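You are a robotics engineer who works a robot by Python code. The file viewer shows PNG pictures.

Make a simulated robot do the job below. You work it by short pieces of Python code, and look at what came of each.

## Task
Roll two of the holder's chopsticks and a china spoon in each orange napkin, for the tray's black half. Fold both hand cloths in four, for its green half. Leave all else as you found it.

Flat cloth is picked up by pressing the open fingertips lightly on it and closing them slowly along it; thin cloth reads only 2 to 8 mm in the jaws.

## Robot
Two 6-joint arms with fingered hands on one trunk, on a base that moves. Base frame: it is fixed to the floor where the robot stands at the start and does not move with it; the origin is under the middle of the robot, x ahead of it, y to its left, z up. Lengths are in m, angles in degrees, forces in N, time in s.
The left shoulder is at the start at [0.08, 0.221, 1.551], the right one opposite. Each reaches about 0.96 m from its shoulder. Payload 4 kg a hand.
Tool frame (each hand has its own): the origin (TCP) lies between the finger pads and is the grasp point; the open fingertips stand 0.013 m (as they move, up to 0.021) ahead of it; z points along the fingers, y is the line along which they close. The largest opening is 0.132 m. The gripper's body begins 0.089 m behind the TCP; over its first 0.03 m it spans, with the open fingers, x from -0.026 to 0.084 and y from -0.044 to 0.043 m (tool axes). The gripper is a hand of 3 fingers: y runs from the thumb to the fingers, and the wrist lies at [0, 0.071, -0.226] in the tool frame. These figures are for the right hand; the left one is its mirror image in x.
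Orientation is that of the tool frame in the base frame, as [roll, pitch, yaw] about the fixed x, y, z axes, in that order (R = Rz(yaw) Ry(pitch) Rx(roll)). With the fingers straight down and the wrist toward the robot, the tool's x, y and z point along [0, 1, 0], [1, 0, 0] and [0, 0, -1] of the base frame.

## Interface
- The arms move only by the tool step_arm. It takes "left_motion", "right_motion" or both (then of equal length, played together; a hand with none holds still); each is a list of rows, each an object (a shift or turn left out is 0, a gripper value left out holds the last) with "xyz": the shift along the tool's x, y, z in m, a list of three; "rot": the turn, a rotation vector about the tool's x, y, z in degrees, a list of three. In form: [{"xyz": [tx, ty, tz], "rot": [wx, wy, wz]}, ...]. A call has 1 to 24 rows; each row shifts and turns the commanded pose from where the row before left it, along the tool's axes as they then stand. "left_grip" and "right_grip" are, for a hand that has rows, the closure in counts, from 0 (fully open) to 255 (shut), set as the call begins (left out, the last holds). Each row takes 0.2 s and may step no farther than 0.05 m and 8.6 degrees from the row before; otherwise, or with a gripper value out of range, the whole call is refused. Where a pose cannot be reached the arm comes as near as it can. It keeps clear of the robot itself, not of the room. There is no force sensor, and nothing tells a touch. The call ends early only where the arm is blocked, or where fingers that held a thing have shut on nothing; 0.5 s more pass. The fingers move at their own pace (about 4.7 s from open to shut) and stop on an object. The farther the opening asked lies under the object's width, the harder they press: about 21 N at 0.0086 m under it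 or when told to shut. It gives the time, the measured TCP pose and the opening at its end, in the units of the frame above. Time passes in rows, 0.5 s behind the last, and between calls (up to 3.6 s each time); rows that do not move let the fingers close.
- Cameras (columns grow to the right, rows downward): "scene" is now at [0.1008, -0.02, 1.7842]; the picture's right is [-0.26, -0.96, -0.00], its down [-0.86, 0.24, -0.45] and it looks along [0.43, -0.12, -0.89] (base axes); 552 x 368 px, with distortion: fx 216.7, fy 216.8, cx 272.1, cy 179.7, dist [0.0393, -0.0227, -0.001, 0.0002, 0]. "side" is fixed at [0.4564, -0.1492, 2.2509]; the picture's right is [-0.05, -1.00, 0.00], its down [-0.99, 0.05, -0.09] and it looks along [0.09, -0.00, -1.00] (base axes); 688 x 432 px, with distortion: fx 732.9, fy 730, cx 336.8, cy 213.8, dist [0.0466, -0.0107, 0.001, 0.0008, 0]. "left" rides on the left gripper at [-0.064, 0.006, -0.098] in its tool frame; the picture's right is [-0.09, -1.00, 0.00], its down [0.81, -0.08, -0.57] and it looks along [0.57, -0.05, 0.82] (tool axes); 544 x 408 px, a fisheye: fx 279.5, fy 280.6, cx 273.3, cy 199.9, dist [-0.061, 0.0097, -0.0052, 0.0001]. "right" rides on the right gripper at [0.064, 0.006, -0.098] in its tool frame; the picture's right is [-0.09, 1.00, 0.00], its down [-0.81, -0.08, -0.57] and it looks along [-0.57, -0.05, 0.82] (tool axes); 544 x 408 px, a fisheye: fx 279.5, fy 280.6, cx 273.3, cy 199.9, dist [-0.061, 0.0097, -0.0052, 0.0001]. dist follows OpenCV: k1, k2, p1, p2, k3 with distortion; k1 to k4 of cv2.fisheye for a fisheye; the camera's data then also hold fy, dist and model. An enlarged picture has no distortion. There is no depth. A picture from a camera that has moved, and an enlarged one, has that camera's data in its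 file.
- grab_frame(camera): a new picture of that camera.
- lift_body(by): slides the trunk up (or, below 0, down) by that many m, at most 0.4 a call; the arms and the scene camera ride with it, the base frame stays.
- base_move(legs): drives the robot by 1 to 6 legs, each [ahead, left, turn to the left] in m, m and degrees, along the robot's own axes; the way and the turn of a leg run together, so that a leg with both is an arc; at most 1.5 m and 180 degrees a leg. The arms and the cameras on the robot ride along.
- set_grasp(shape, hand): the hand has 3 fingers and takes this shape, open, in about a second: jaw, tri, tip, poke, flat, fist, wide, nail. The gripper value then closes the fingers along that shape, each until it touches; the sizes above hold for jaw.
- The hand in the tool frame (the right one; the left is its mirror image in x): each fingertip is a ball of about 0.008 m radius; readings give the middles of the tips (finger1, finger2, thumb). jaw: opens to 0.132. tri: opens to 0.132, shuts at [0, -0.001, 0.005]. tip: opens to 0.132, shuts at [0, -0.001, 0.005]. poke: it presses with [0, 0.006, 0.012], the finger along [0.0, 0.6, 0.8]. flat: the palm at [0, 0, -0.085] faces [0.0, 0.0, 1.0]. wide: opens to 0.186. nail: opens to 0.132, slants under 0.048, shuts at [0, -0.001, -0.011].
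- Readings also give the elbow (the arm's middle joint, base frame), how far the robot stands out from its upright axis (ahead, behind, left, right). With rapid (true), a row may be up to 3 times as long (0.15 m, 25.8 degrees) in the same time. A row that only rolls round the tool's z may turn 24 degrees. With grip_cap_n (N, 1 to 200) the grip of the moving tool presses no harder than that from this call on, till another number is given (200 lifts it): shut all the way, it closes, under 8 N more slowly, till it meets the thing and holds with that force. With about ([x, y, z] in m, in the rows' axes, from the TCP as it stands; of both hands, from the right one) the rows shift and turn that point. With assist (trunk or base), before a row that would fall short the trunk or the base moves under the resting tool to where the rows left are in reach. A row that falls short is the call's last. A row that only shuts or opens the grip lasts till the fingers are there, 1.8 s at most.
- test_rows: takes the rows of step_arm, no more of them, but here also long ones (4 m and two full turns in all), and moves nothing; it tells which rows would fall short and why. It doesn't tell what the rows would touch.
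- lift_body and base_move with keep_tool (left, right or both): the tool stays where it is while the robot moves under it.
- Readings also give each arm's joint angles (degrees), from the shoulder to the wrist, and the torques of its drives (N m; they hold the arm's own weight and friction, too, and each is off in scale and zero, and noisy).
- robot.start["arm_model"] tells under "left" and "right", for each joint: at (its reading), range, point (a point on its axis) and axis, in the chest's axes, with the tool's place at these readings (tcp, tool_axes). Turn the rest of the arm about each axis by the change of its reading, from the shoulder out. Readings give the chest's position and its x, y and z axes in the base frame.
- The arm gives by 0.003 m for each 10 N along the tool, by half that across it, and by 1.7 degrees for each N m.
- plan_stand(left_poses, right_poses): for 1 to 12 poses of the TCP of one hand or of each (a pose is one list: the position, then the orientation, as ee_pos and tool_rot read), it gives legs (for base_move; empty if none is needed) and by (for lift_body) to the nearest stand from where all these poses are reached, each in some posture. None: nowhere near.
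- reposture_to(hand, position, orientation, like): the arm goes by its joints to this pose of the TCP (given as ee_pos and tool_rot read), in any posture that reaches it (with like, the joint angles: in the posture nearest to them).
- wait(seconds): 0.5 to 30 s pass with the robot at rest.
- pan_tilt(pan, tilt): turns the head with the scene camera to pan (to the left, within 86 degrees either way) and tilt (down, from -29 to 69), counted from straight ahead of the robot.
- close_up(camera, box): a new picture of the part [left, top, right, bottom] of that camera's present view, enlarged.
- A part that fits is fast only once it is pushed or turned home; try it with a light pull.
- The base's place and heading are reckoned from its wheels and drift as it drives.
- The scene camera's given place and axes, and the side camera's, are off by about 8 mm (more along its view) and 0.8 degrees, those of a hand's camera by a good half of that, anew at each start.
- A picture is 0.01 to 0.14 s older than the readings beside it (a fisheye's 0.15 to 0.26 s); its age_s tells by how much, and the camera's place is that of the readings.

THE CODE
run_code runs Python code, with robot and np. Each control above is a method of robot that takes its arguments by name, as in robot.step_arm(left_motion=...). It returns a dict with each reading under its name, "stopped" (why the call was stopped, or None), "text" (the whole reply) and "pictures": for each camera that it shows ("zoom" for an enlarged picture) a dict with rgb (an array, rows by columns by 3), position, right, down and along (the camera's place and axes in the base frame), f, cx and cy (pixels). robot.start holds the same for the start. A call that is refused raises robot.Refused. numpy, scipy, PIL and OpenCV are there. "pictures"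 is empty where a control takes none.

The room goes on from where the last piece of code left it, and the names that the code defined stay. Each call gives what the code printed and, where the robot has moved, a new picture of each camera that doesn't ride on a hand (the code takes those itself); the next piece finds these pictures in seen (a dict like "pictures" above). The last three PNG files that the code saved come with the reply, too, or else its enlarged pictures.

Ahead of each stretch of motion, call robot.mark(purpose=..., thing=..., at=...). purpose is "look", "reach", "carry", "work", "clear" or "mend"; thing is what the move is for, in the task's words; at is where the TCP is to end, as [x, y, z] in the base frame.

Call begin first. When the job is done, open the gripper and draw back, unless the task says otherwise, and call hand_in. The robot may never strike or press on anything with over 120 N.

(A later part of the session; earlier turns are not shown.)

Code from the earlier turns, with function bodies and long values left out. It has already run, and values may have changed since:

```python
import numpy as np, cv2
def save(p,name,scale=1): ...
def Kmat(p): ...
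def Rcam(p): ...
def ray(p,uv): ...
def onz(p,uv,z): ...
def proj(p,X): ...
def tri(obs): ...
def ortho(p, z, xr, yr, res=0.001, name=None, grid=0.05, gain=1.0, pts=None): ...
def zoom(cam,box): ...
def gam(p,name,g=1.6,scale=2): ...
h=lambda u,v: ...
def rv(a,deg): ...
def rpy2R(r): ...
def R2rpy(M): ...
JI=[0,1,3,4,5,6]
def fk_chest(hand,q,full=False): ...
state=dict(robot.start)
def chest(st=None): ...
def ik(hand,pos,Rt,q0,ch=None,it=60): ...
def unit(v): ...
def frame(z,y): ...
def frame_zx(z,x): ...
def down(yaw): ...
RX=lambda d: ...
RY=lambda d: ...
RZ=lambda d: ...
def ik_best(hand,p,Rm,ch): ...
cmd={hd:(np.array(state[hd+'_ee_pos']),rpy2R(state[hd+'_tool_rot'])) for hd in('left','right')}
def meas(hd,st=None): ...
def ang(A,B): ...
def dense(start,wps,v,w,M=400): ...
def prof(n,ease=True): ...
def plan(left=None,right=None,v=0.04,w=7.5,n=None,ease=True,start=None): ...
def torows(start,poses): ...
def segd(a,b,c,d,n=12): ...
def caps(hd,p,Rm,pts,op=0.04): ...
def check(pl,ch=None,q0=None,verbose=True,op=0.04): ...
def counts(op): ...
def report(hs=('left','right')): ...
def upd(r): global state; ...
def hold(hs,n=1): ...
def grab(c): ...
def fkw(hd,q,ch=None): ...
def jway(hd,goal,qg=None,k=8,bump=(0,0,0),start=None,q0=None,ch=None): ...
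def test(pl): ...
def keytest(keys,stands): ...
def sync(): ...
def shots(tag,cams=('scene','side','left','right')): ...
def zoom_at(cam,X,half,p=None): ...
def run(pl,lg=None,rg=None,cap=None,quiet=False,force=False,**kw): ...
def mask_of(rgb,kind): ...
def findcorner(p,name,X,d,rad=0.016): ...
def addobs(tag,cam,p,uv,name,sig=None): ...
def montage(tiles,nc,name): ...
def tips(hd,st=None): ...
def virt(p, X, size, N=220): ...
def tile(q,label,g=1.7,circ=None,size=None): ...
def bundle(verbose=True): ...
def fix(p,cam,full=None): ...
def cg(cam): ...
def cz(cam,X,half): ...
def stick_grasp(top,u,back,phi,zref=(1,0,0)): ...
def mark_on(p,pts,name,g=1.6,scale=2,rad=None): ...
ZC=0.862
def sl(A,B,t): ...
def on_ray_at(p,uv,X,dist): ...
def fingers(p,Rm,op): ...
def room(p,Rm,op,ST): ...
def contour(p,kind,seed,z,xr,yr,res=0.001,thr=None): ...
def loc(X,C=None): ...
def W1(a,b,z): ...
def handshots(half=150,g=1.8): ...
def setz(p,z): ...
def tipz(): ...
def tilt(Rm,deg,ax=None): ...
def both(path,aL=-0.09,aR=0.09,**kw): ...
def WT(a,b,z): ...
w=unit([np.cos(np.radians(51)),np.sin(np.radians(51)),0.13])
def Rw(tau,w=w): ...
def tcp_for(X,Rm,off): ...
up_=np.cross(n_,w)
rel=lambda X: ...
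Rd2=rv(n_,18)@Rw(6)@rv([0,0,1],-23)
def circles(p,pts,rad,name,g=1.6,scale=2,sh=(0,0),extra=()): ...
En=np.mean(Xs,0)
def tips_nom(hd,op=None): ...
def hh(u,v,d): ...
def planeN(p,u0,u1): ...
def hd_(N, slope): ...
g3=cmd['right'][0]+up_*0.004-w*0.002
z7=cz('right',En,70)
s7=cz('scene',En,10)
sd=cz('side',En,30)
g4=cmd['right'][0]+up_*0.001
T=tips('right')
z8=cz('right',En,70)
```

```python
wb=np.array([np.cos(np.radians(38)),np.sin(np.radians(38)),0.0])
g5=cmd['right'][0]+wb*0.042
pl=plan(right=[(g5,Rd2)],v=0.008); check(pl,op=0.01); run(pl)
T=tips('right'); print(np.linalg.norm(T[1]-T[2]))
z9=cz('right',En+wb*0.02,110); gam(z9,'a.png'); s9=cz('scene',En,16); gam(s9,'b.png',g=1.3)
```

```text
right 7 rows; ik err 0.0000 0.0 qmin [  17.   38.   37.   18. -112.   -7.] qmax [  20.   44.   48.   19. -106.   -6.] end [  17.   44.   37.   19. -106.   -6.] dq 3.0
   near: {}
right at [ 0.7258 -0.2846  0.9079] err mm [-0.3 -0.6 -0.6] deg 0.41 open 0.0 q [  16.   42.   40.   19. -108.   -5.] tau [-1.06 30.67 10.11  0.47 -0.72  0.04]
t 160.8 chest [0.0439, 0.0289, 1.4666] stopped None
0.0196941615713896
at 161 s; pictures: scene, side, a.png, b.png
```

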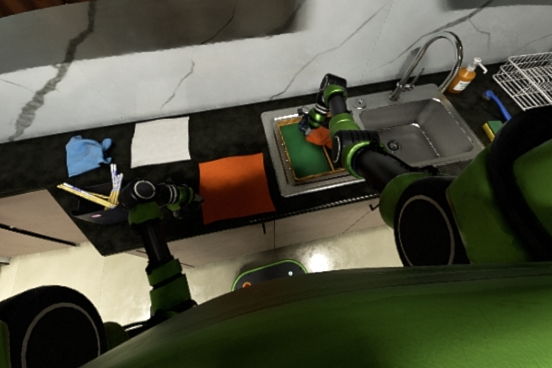

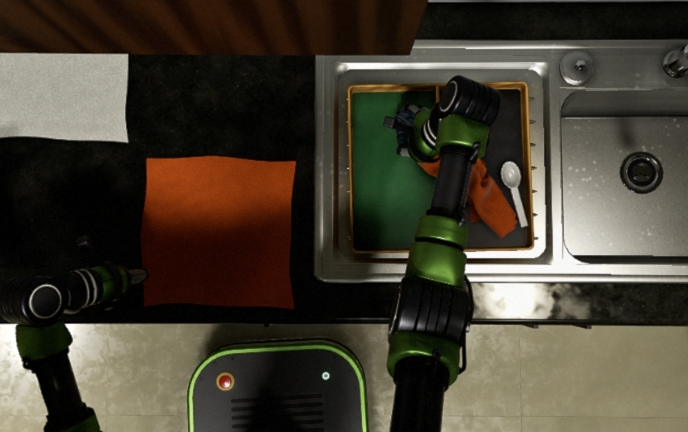

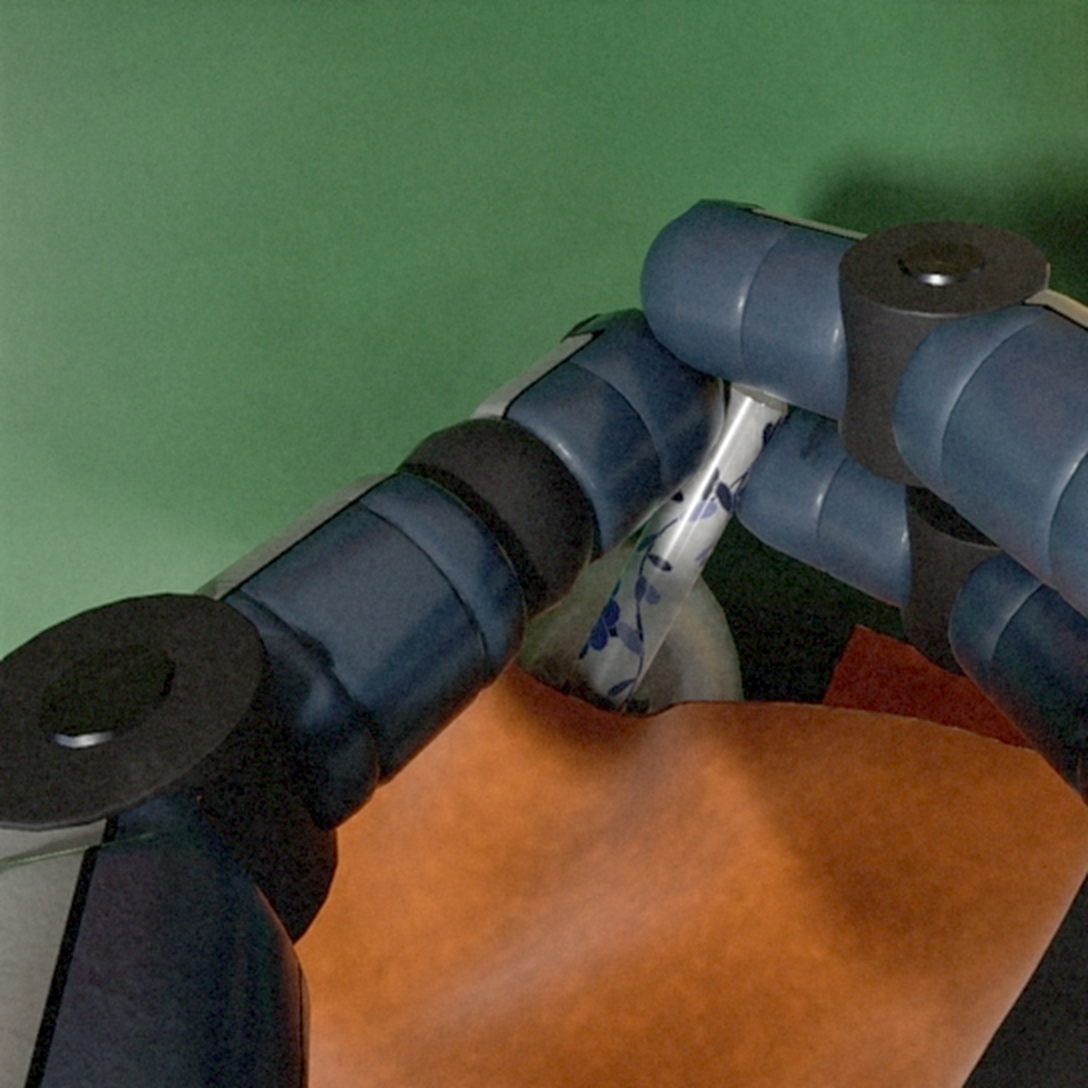

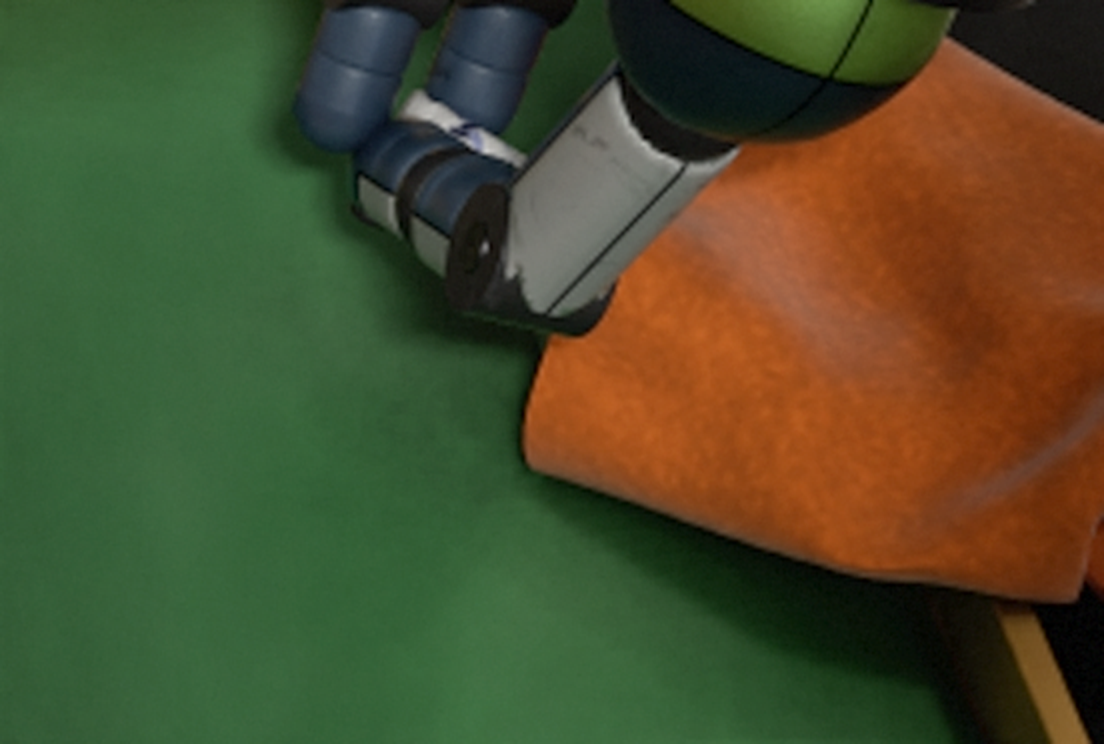

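```python
Nb=planeN(z9,(757,402),(606,695)); print({s_:float(hd_(Nb,s_)) for s_ in(-0.1,0,0.1)})
T=tips('right'); Pb=(T[1]+T[2])/2; print('pinch at',Pb)
q0=np.array(state['right_joint angles'],float)
for slope in (-0.15,-0.3):
  ws=unit([np.cos(np.radians(38)),np.sin(np.radians(38)),slope])
  for tau in (0,8,16,24,32):
    Rm=Rw(tau,ws); X=Pb-wb*0.016; X[2]=0.888 if slope>-0.2 else 0.877
    q,ep,er,pts=ik('right',X-Rm[:,2]*0.0045,Rm,q0); print(slope,tau,q[JI].round(),'%.4f %.1f'%(ep,er))
```

```text
{-0.1: 35.0, 0: 37.0, 0.1: 39.25}
pinch at [ 0.7281333  -0.28933977  0.9015869 ]
-0.15 0 [  12.   60.    6.   18. -101.   40.] 0.0449 1.4
-0.15 8 [  10.   49.   27.   15. -105.   44.] 0.0262 0.7
-0.15 16 [  8.  53.  19.  11. -95.  44.] 0.0000 0.0
-0.15 24 [  6.  42.  40.   6. -99.  47.] 0.0000 0.0
-0.15 32 [  4.  36.  50.   0. -97.  49.] 0.0000 0.0
-0.3 0 [  10.   60.    4.   14. -103.   45.] 0.0688 2.2
-0.3 8 [   8.   49.   27.   11. -109.   49.] 0.0530 1.1
-0.3 16 [   6.   47.   29.    6. -104.   49.] 0.0341 0.6
-0.3 24 [  4.  56.   8.   1. -88.  50.] 0.0087 0.1
-0.3 32 [  2.  45.  29.  -4. -92.  52.] 0.0000 0.0
at 161 s; pictures: none, as the robot has not moved
```

```python
g6=cmd['right'][0]+[0,0,-0.015]
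Rd3=rv(wb,-8)@Rd2
print('pinch line',(Rd3@[-0.012,0.016,0]).round(4),(Rd2@[-0.012,0.016,0]).round(4))
Xp=cmd['right'][0]+Rd2@np.array([-0.006,0.002,0.005])
g6=Xp+[0,0,-0.015]-Rd3@np.array([-0.006,0.002,0.005])
pl=plan(right=[(g6,Rd3)],v=0.006); check(pl,op=0.01); run(pl,quiet=True)
run(hold(['right'],2),rg=counts(0.014))
za=cz('right',En+wb*0.02,110); gam(za,'a.png'); sa=cz('scene',En+wb*0.02,16); circles(sa,tips('right'),0.008,'b.png',g=1.3)
```

```text
pinch line [ 0.0116 -0.0161  0.0026] [ 0.0117 -0.0162 -0.0002]
right 3 rows; ik err 0.0000 0.0 qmin [  15.   37.   41.   15. -105.   -5.] qmax [  16.   41.   47.   18. -103.   -4.] end [  15.   37.   47.   15. -103.   -4.] dq 4.0
   near: {}
right at [ 0.7259 -0.2835  0.8921] err mm [ 0.3 -0.1 -0.6] deg 0.34 open 0.0124 q [  15.   36.   49.   15. -104.   -4.] tau [-1.310e+00  2.863e+01  1.055e+01  4.000e-01 -6.500e-01 -1.000e-02]
t 163.6 chest [0.0438, 0.029, 1.4666] stopped None
at 164 s; pictures: scene, side, a.png, b.png
```

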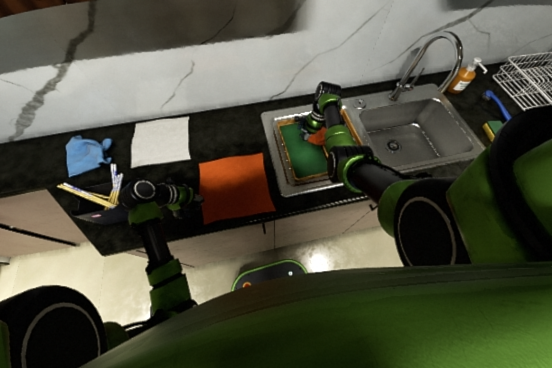

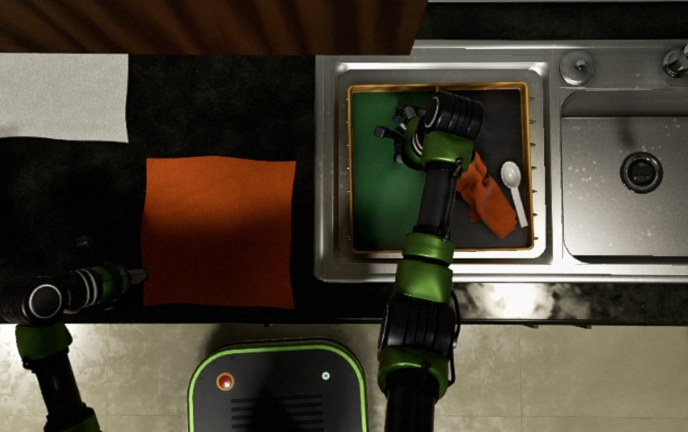

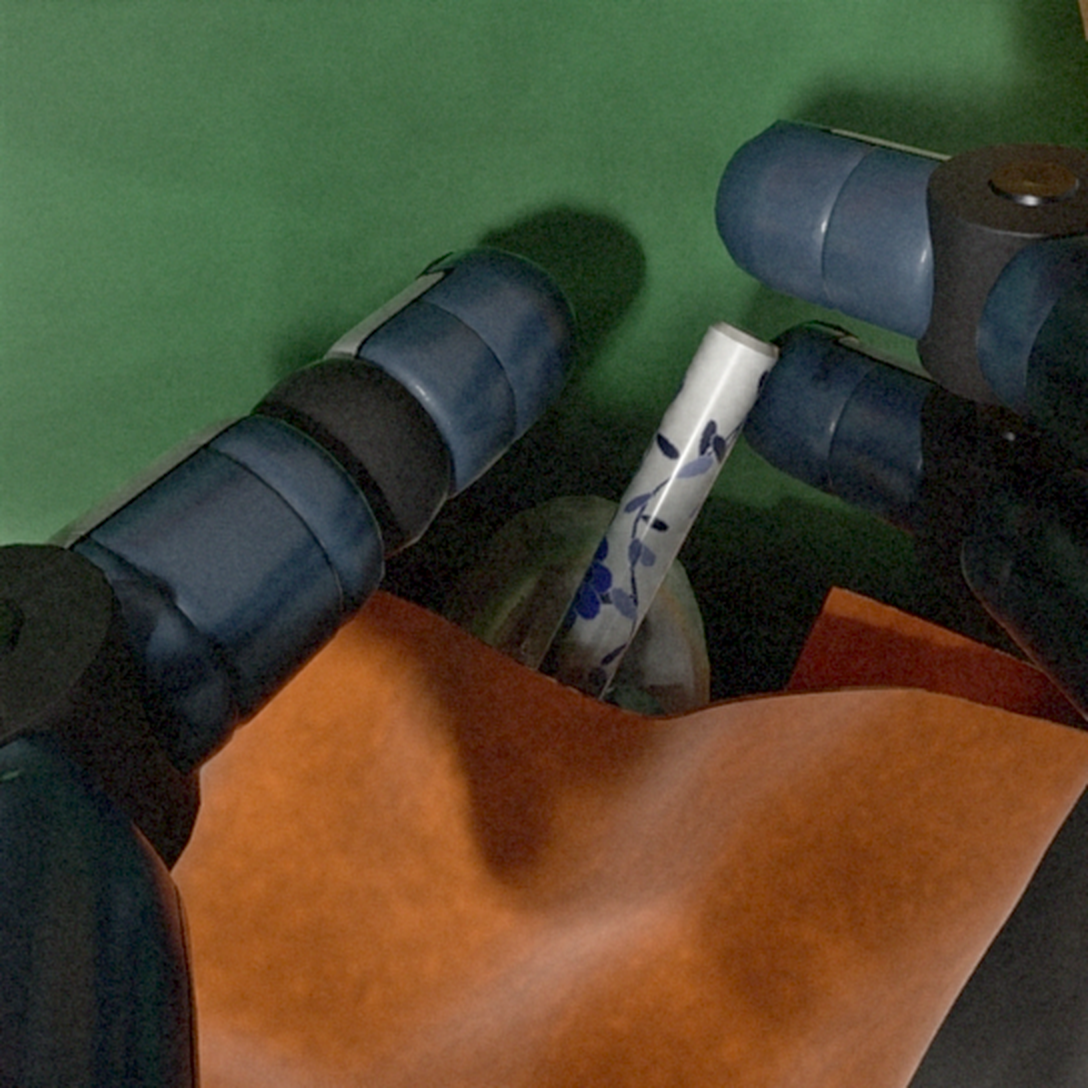

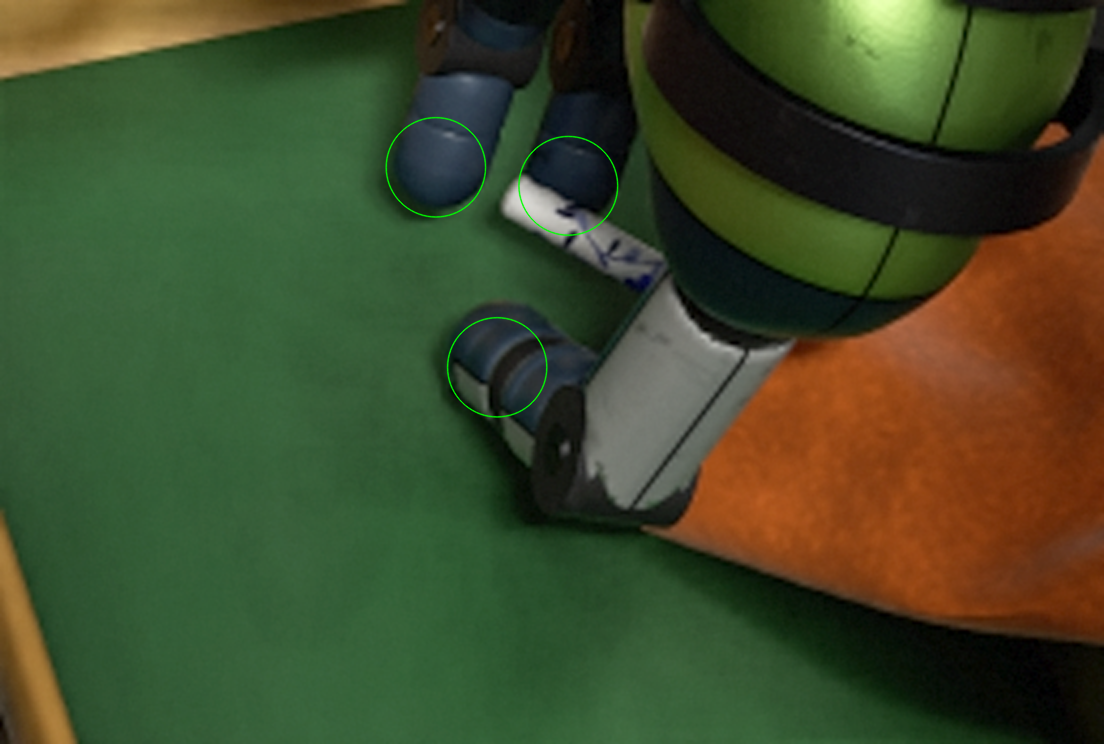

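```python
dz_=(-6,-3); ds_=(0,-10)
Xe,r=tri([(za,hh(745,337,dz_)),(sa,hh(514,196,ds_))]); print(Xe,r)
Xf,r=tri([(za,hh(604,585,dz_)),(sa,hh(650,272,ds_))]); print(Xf,r)
N1=planeN(za,(745,340),(572,680)); N2=planeN(sa,(514,196),(655,274)); dv=unit(np.cross(N1,N2)); dv*=np.sign(dv[0]); print(dv,np.degrees(np.arctan2(dv[1],dv[0])))
print(tips('right'))
```

```text
[ 0.73436645 -0.2862197   0.89365691] [0.0003, 0.0003]
[ 0.71048975 -0.30028366  0.89766833] [0.0007, 0.0007]
[ 0.80875704  0.58620053 -0.04775972] 35.93522365685088
[[ 0.74300906 -0.27562972  0.89709786]
 [ 0.74001725 -0.29836747  0.88868218]
 [ 0.71360122 -0.27799122  0.88084819]]
at 164 s; pictures: none, as the robot has not moved
```

```python
ws=unit([np.cos(np.radians(36)),np.sin(np.radians(36)),-0.08]); Xe=np.array([0.7340,-0.2868,0.8930])
R3=Rw(20,ws); gg=Xe-ws*0.020-R3[:,2]*0.0040
gmid=gg+ws*0.012
pl=plan(right=[(gmid,R3),(gg,R3)],v=0.008,w=7); check(pl,op=0.02)
for i,(p,Rm) in enumerate(pl['right']):
    a=min(0.022,0.0124+0.0055*(i+1))/2+0.0085
    Tt=p+np.array([[0.012,a,0.005],[-0.012,a,0.005],[0,-a,0.004]])@Rm.T
    print(i,[round(segd(t,t+1e-6,Xe,Xe-ws*0.1)-0.0118,4) for t in Tt],Tt[:,2].round(3))
```

```text
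right 10 rows; ik err 0.0000 0.0 qmin [   8.   37.   37.   11. -103.   -0.] qmax [ 14.  44.  49.  15. -98.  47.] end [   8.   42.   41.   11. -100.   47.] dq 8.0
   near: {}
0 [np.float64(0.0043), np.float64(0.0024), np.float64(0.0115)] [0.898 0.892 0.883]
1 [np.float64(0.0054), np.float64(0.0045), np.float64(0.013)] [0.898 0.893 0.883]
2 [np.float64(0.0051), np.float64(0.0052), np.float64(0.0125)] [0.898 0.894 0.884]
3 [np.float64(0.005), np.float64(0.0058), np.float64(0.0118)] [0.898 0.896 0.885]
4 [np.float64(0.0052), np.float64(0.0064), np.float64(0.0109)] [0.898 0.897 0.886]
5 [np.float64(0.006), np.float64(0.0069), np.float64(0.0097)] [0.898 0.898 0.886]
6 [np.float64(0.0075), np.float64(0.0075), np.float64(0.0082)] [0.898 0.9   0.887]
7 [np.float64(0.0081), np.float64(0.0081), np.float64(0.0073)] [0.899 0.901 0.887]
8 [np.float64(0.0078), np.float64(0.0078), np.float64(0.0076)] [0.899 0.901 0.888]
9 [np.float64(0.0077), np.float64(0.0077), np.float64(0.0077)] [0.899 0.901 0.888]
at 164 s; pictures: none, as the robot has not moved
```

```python
run(pl,rg=counts(0.022))
zb=cz('right',Xe-ws*0.02,100); mark_on(zb,[Xe,Xe-ws*0.02,Xe-ws*0.04],'a.png'); sb=cz('scene',Xe,16); circles(sb,tips('right'),0.008,'b.png',g=1.3,extra=[(Xe,0.0036)])
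```

```text
right at [ 0.7176 -0.297   0.898 ] err mm [ 0.3  0.2 -0.3] deg 0.41 open 0.0223 q [   8.   41.   44.   11. -101.   47.] tau [-1.040e+00  2.993e+01  1.044e+01  6.000e-02 -7.800e-01  2.000e-02]
t 165.9 chest [0.0439, 0.0292, 1.4666] stopped None
at 166 s; pictures: scene, side, a.png, b.png
```

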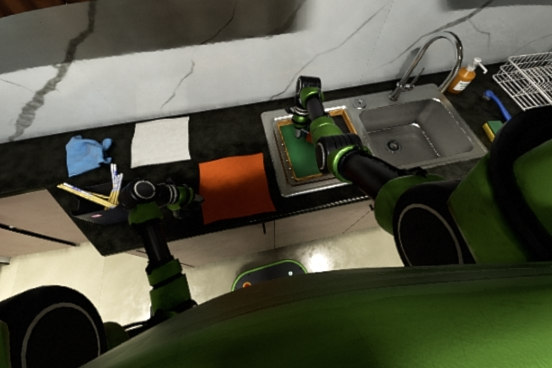

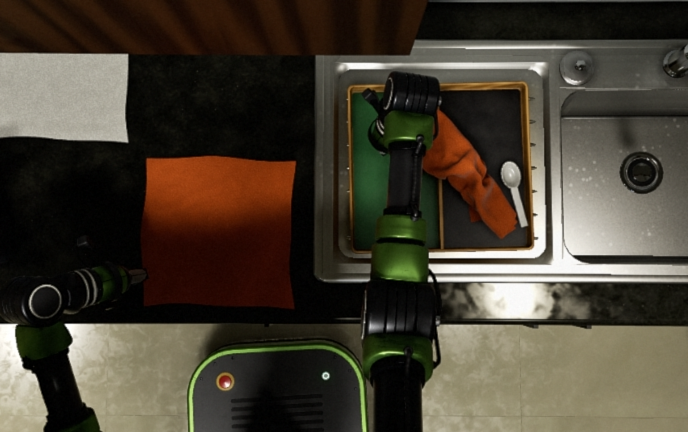

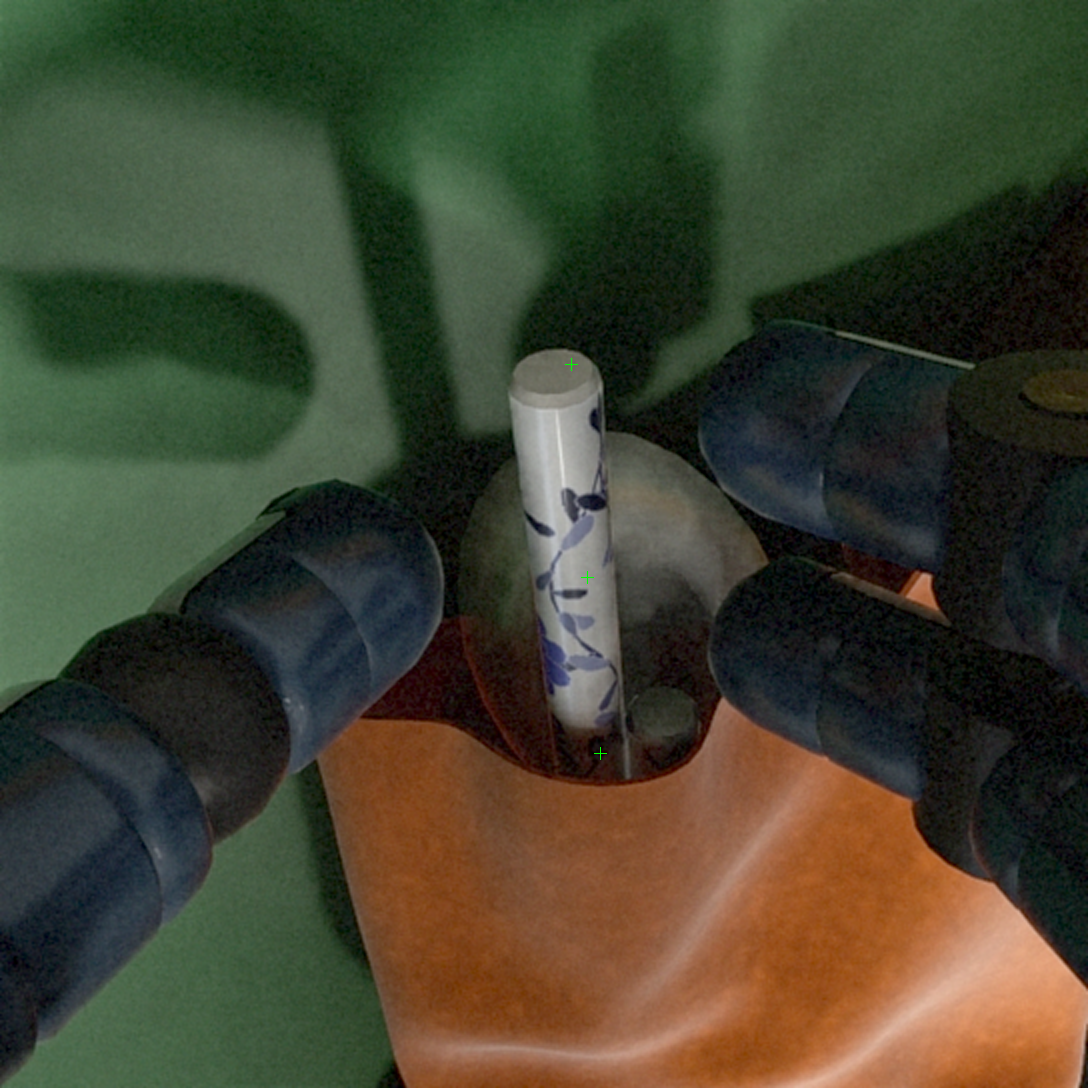

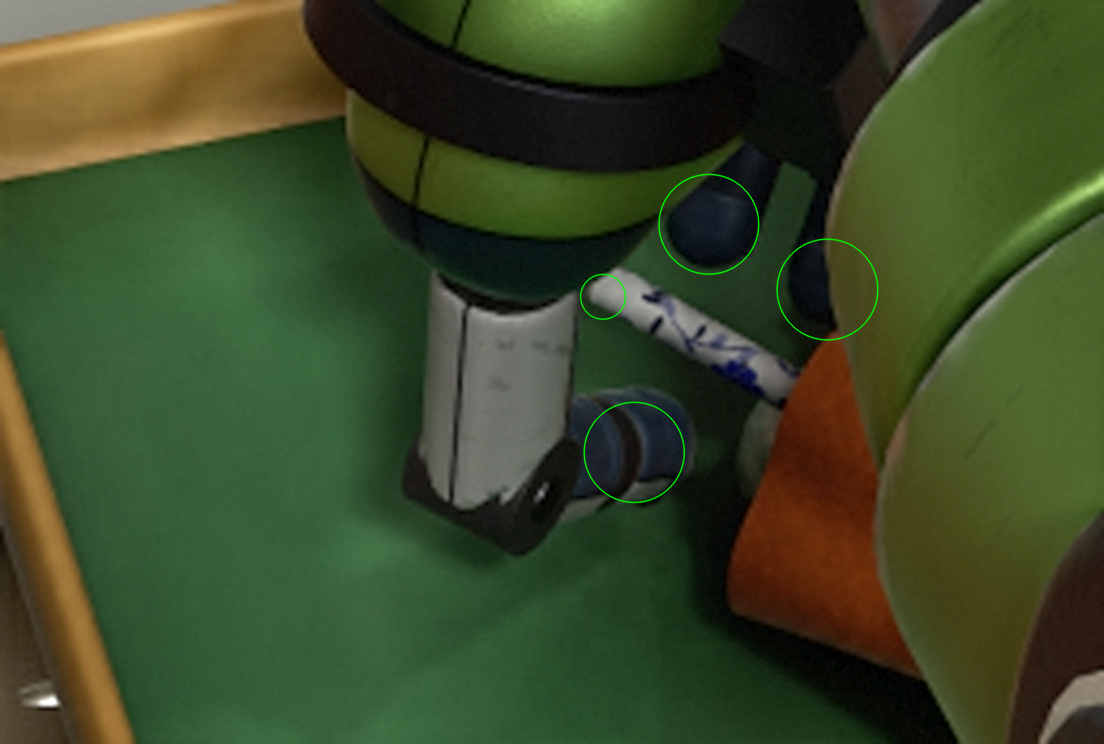

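```python
run(plan(right=[(cmd['right'][0]-R3[:,1]*0.0005,R3)],n=4),rg=255,cap=10)
print(state['right_fingertips'])
zc=cz('right',Xe-ws*0.02,100); gam(zc,'a.png')
pn=cz('side',[0.55,0.06,ZC],130)
c=contour(pn,'N',(0.55,0.06),ZC+0.002,(0.36,0.76),(-0.14,0.26))
def corners4(c,hdg=-4):
    a=np.array([np.cos(np.radians(hdg)),np.sin(np.radians(hdg)),0]); b=np.array([-a[1],a[0],0])
    return {k:c[np.argmax(c@(a*sa+b*sb))] for k,(sa,sb) in dict(nr=(-1,-1),fr=(1,-1),fl=(1,1),nl=(-1,1)).items()}
K=corners4(c); print({k:v.round(4) for k,v in K.items()})
ortho(pn,ZC+0.002,(0.36,0.76),(-0.14,0.26),res=0.0005,name='b.png',gain=1.6,pts=list(K.values()))
```

```text
right at [ 0.7176 -0.297   0.8983] err mm [ 0.6 -0.1  0.1] deg 0.41 open 0.0 q [   8.   41.   44.   11. -101.   47.] tau [-1.460e+00  3.054e+01  9.680e+00  1.200e-01 -6.100e-01  3.000e-02]
t 167.9 chest [0.044, 0.0293, 1.4666] stopped None
[[0.0119, 0.0063, 0.0053], [-0.0126, 0.007, 0.0063], [0.0001, -0.0109, 0.0039]]
{'nr': array([ 0.4  , -0.067,  0.864]), 'fr': array([ 0.68 , -0.083,  0.864]), 'fl': array([0.702, 0.2  , 0.864]), 'nl': array([0.421, 0.214, 0.864])}
at 168 s; pictures: scene, side, a.png, b.png
```

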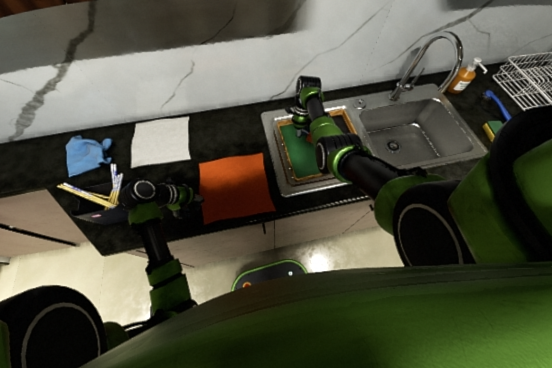

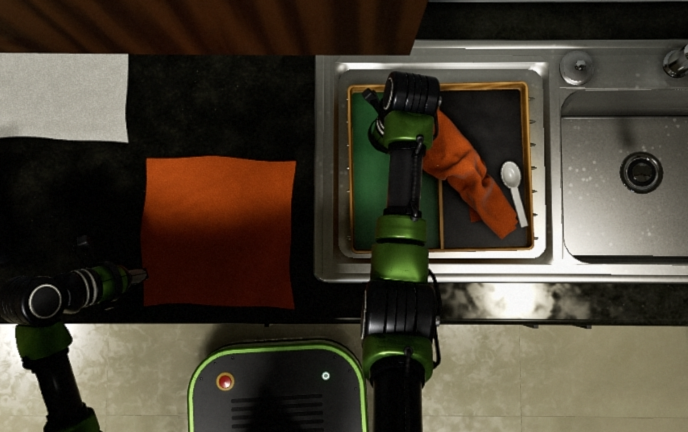

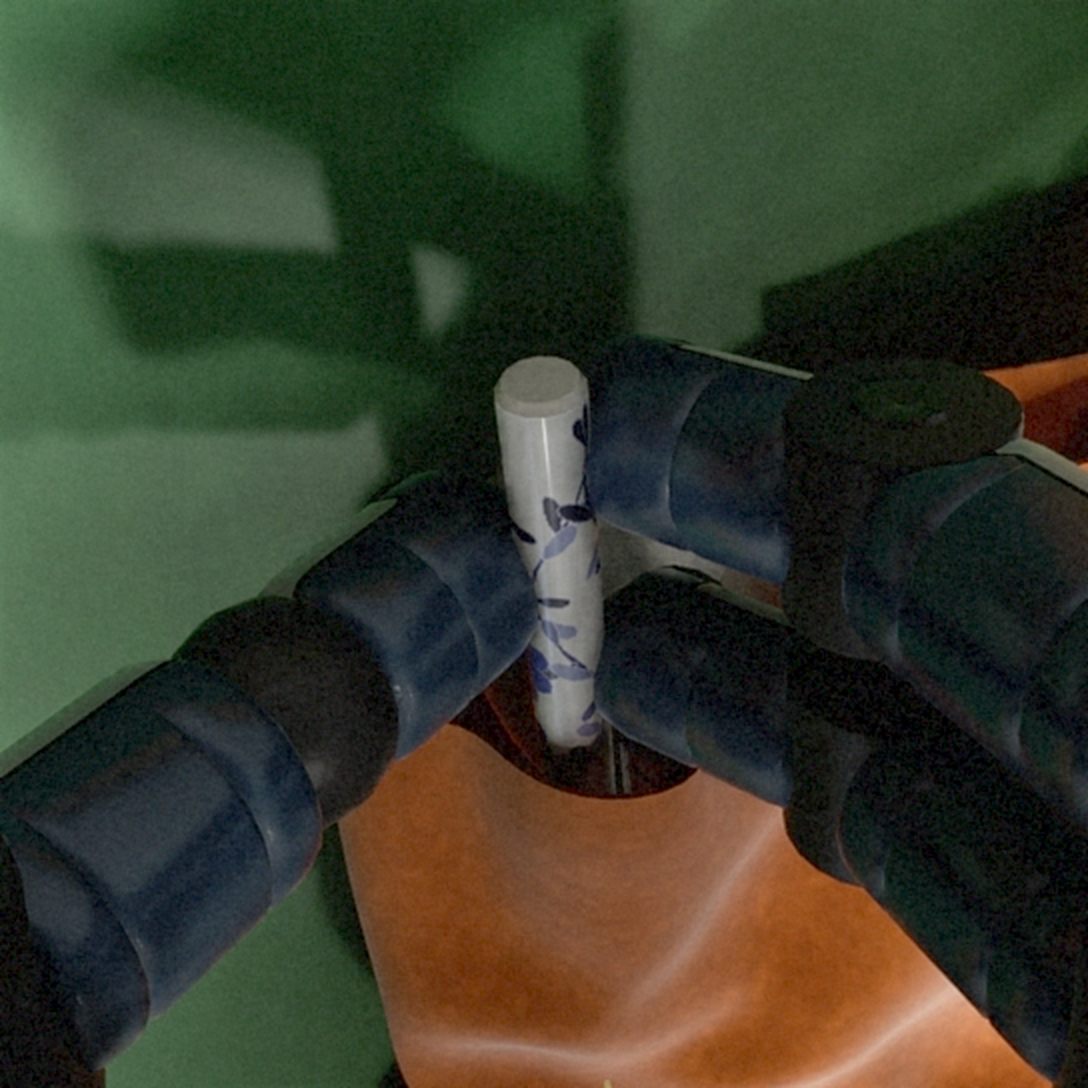

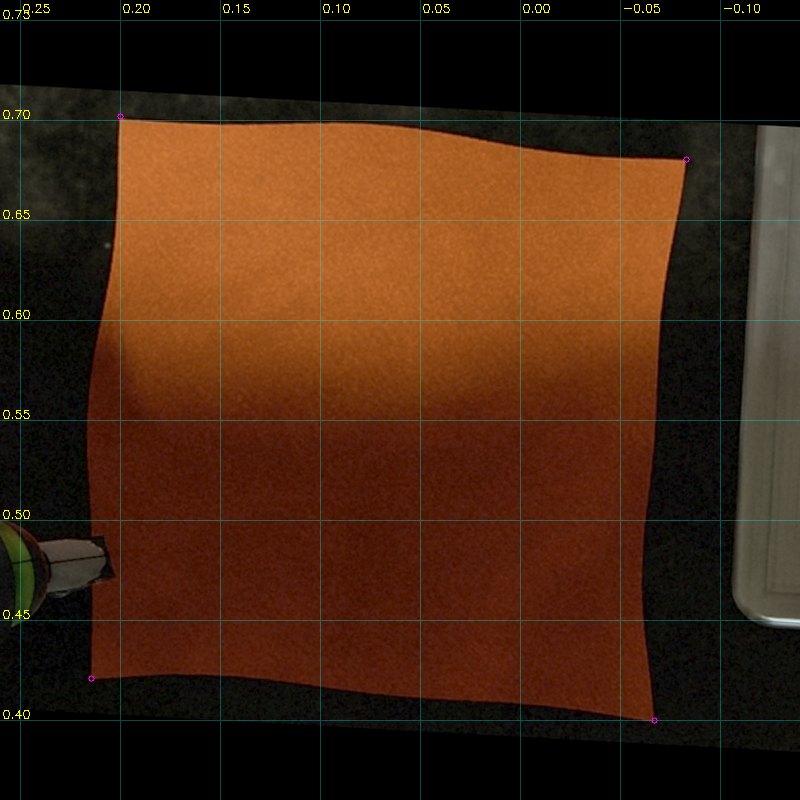

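```python
C1=np.array([0.552,0.068,ZC]); hN=-3.8; e1=np.array([np.cos(np.radians(hN)),np.sin(np.radians(hN)),0]); e2=np.array([-e1[1],e1[0],0]); RL=down(hN+90); RR=down(hN-90)
print(loc(np.array(list(K.values()))).round(3))
def sdir(th,ph): th,ph=np.radians([th,ph]); return np.array([np.cos(th)*np.cos(ph),np.sin(th)*np.cos(ph),np.sin(ph)])
def spose(tip,th,ph,tau,L=0.218,inh=(0,-0.002,0.004)):
    d=sdir(th,ph); Rm=Rw(tau,d); return np.array(tip)+d*L-Rm@np.array(inh),Rm
p,Rm=cmd['right']; tip0=p+Rm@[-0.218,-0.002,0.004]; print('tip0',tip0)
wp=[spose(tip0+[0.05,0.037,-0.001],37,3,23),spose((0.643,-0.352,0.911),38,10,27),spose((0.675,-0.315,0.916),38,16,32),spose((0.655,-0.23,0.945),25,12,25),spose((0.52,-0.07,0.94),6,6,10),spose(W1(-0.119,-0.044,0.045),hN,2,0)]
for p_,R_ in wp: print(p_.round(3))
pl=plan(right=wp,v=0.028); check(pl,op=0.01); test(pl)
```

```text
[[-0.143 -0.145]
 [ 0.138 -0.142]
 [ 0.141  0.142]
 [-0.14   0.137]]
tip0 [ 0.54063115 -0.42438688  0.91112704]
[ 0.764 -0.257  0.926]
[ 0.812 -0.22   0.953]
[ 0.839 -0.186  0.98 ]
[ 0.847 -0.14   0.995]
[ 0.735 -0.049  0.967]
[0.647 0.016 0.919]
right 21 rows; ik err 0.0000 0.0 qmin [ -15.   24.   22.   12. -100.   47.] qmax [  8.  60.  72.  37. -77. 107.] end [-15.  24.  72.  37. -82. 107.] dq 13.0
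   near: {}
every row is in reach
right fingertips at the last pose, as now bent (base frame): [[0.657, 0.008, 0.913], [0.633, 0.009, 0.912], [0.646, 0.027, 0.914]]
at 168 s; pictures: scene, side
```

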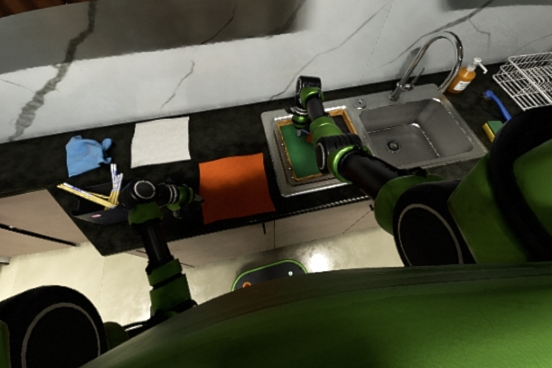

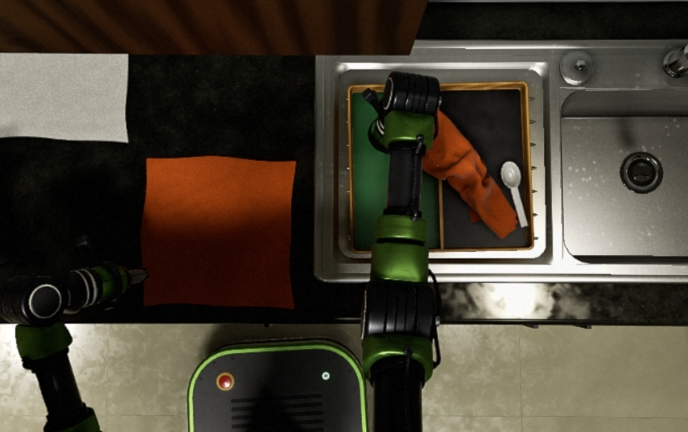

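```python
run(plan(right=wp[:3],v=0.02))
print(state['right_fingertips'])
gam(cg('right'),'a.png'); sd=cz('side',[0.7,-0.33,0.9],110); gam(sd,'b.png',g=1.4,scale=1.5)
```

```text
right at [ 0.8385 -0.1858  0.9803] err mm [-0.4  0.6 -0.1] deg 0.57 open 0.0003 q [ -1.  44.  50.  16. -85.  52.] tau [-1.660e+00  3.278e+01  1.074e+01  1.500e-01 -1.000e-02 -4.000e-02]
t 170.9 chest [0.0441, 0.0296, 1.4666] stopped None
[[0.0119, 0.0071, 0.0057], [-0.0126, 0.007, 0.0063], [-0.0002, -0.0103, 0.004]]
at 171 s; pictures: scene, side, a.png, b.png
```

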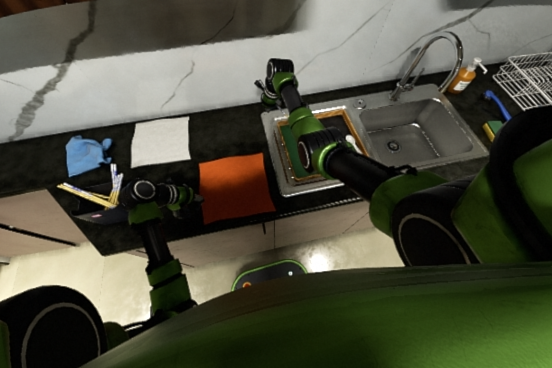

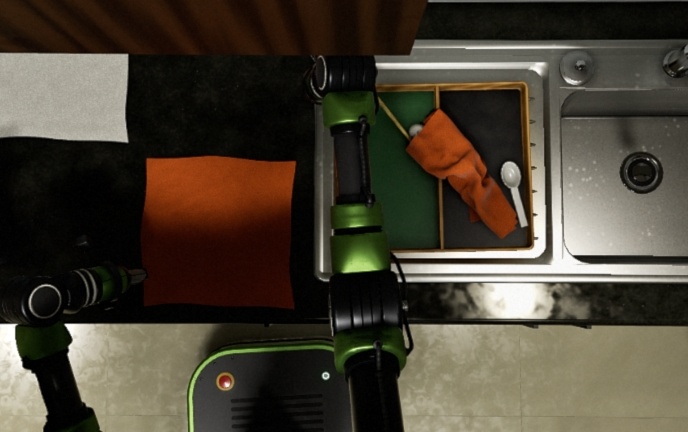

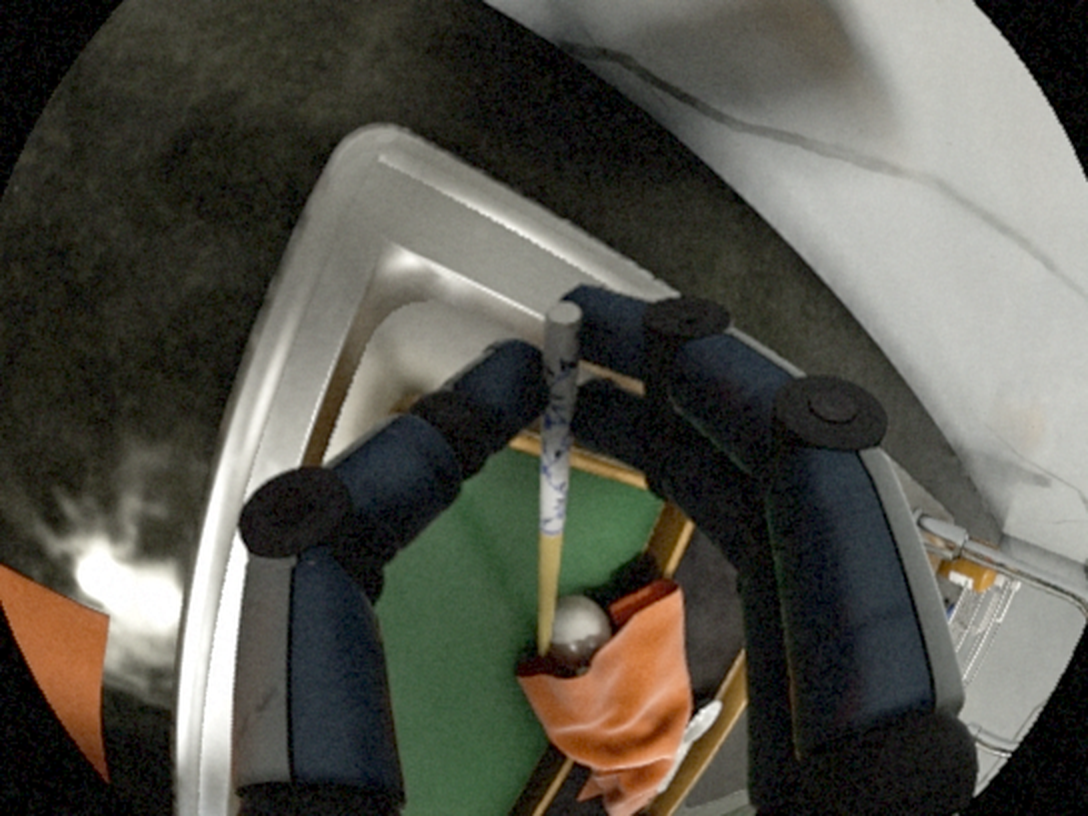

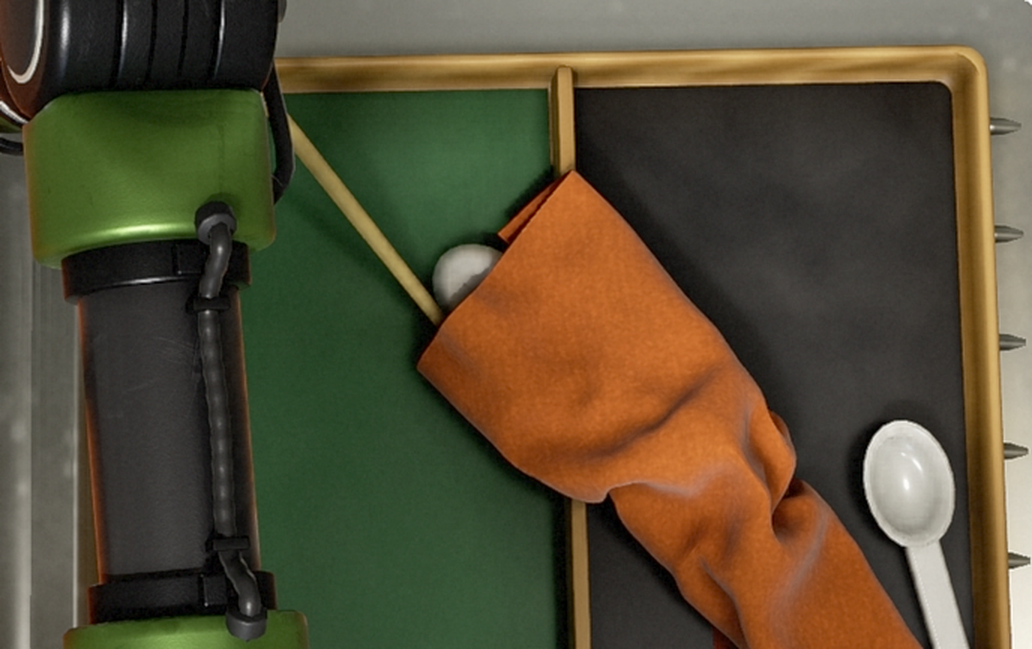

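```python
pr_=cg('right'); f15=lambda u,v:((u-0.25)/1.5,(v-0.25)/1.5)
N1=unit(np.cross(ray(pr_,h(562,318))[0],ray(pr_,h(545,650))[0])); N2=unit(np.cross(ray(sd,f15(292,122))[0],ray(sd,f15(438,317))[0]))
dv=unit(np.cross(N1,N2)); dv*=np.sign(dv[0]); p,Rm=meas('right'); print(dv,np.degrees(np.arcsin(dv[2])),Rm.T@dv, 'angle between planes',np.degrees(np.arccos(abs(N1@N2))))
X0=p+Rm@[0,-0.002,0.004]
print('band',[ (Rm.T@(x-p)).round(4) for x in on_ray_at(pr_,h(551,535),X0,0.060)])
X,r=tri([(pr_,h(545,655)),(sd,f15(441,320))]); print(X,r,Rm.T@(X-p))
zz=cz('right',X0-dv*0.1,60); gam(zz,'a.png')
```

```text
[0.68430179 0.55566231 0.47219748] 28.17703465624672 [ 0.97633964  0.10729345 -0.18774722] angle between planes 23.75271142006492
band [array([-0.0591, -0.0084,  0.0123]), array([ 0.0154, -0.0032, -0.054 ])]
[ 0.7055276  -0.30196764  0.87530841] [0.0016, 0.0016] [-0.19821163 -0.02145523  0.049514  ]
at 171 s; pictures: a.png
```

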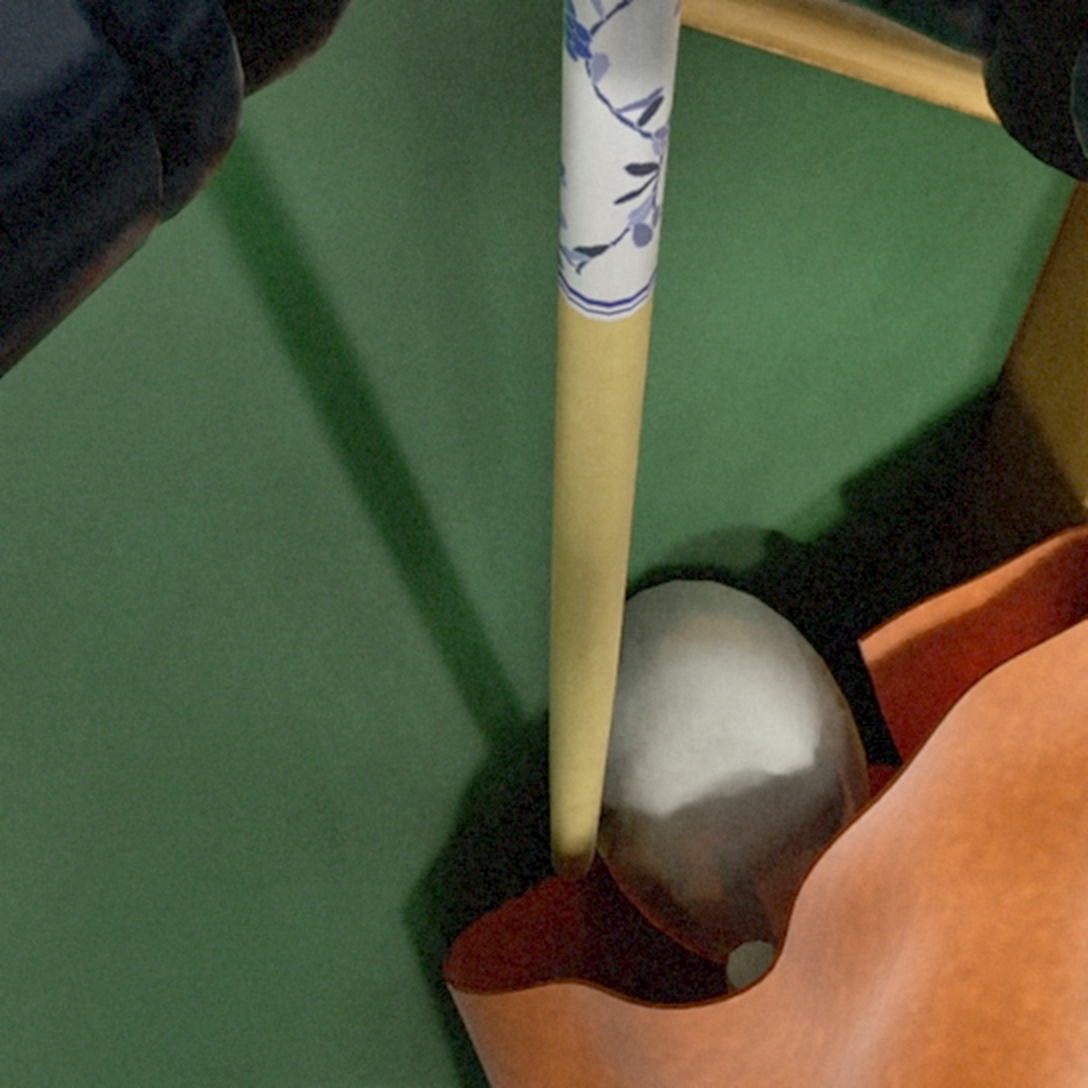

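```python
def Qof(d):
    d=unit(d); ax=np.cross([1,0,0.],d); return rv(unit(ax),np.degrees(np.arcsin(np.linalg.norm(ax)))) if np.linalg.norm(ax)>1e-6 else np.eye(3)
def spose2(tip,th,ph,tau,dinh,L=0.218,inh=(0,-0.002,0.004)):
    d=sdir(th,ph); Rm=Rw(tau,d)@Qof(dinh).T; return np.array(tip)+d*L-Rm@np.array(inh),Rm
dinh=unit([0.198,0.0195,-0.0455])
p,Rm=cmd['right']; print('tip now',p+Rm@(np.array([0,-0.002,0.004])-dinh*0.218))
wp=[spose2((0.695,-0.295,0.905),38,24,32,dinh),spose2((0.645,-0.235,0.955),27,14,30,dinh),spose2((0.50,-0.06,0.96),6,6,20,dinh),spose2(W1(-0.119,-0.044,0.06),hN,2,8,dinh)]
for p_,R_ in wp: print(p_.round(3))
pl=plan(right=wp,v=0.045); check(pl,op=0.01); print(robot.test_rows(right_motion=torows(cmd['right'],pl['right']))['text'][:200])
```

```text
tip now [ 0.69626144 -0.30865569  0.86756578]
[ 0.851 -0.173  0.998]
[ 0.833 -0.139  1.012]
[ 0.716 -0.038  0.987]
[0.649 0.016 0.934]
right 11 rows; ik err 0.3026 102.8 qmin [ -17.   50.    2.   11. -108. -172.] qmax [ -2.  80.  40.  43. -72.  80.] end [ -17.   52.   30.   34.  -83. -172.] dq 252.0
   near: {'cab': (0.042, 'fore', 5)}
right hand would fall short: row 4 (row 4: the arm is stretched; short by 0.025 m and 7.0 degrees; another posture of the arm reaches the last pose; with assist the robot looks for a place from which
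at 171 s; pictures: scene, side
```

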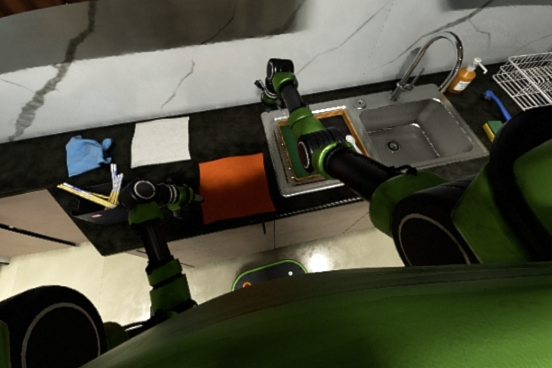

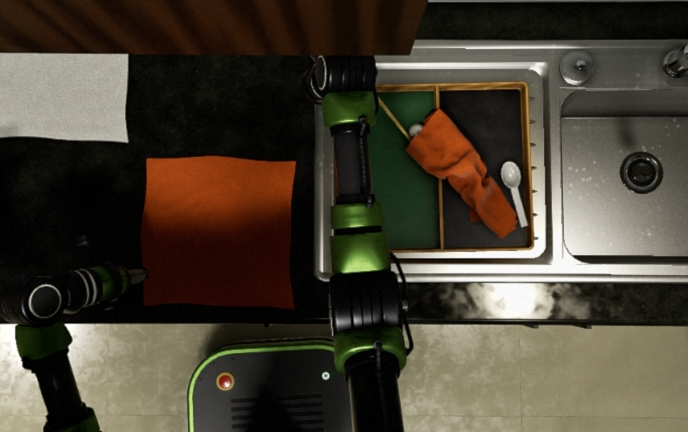

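```python
wp=[spose2((0.703,-0.285,0.885),39,29,32,dinh),spose2((0.655,-0.235,0.945),32,26,32,dinh),spose2((0.51,-0.07,0.955),8,14,22,dinh),spose2(W1(-0.119,-0.044,0.055),hN,4,8,dinh)]
for p_,R_ in wp: print(p_.round(3))
pl=plan(right=wp,v=0.04); check(pl,op=0.01); print(robot.test_rows(right_motion=torows(cmd['right'],pl['right']))['text'][:200])
```

```text
[ 0.85  -0.165  0.995]
[ 0.82  -0.131  1.045]
[ 0.72  -0.041  1.012]
[0.648 0.016 0.936]
right 11 rows; ik err 0.0000 0.0 qmin [-16.  35.  43.  13. -99.  53.] qmax [ -2.  48.  61.  34. -83. 111.] end [-16.  35.  58.  34. -92. 111.] dq 10.0
   near: {}
every row is in reach
right fingertips at the last pose, as now bent (base frame): [[0.657, 0.008, 0.929], [0.634, 0.008, 0.933], [0.645, 0.025, 0.93]]
at 171 s; pictures: scene, side
```

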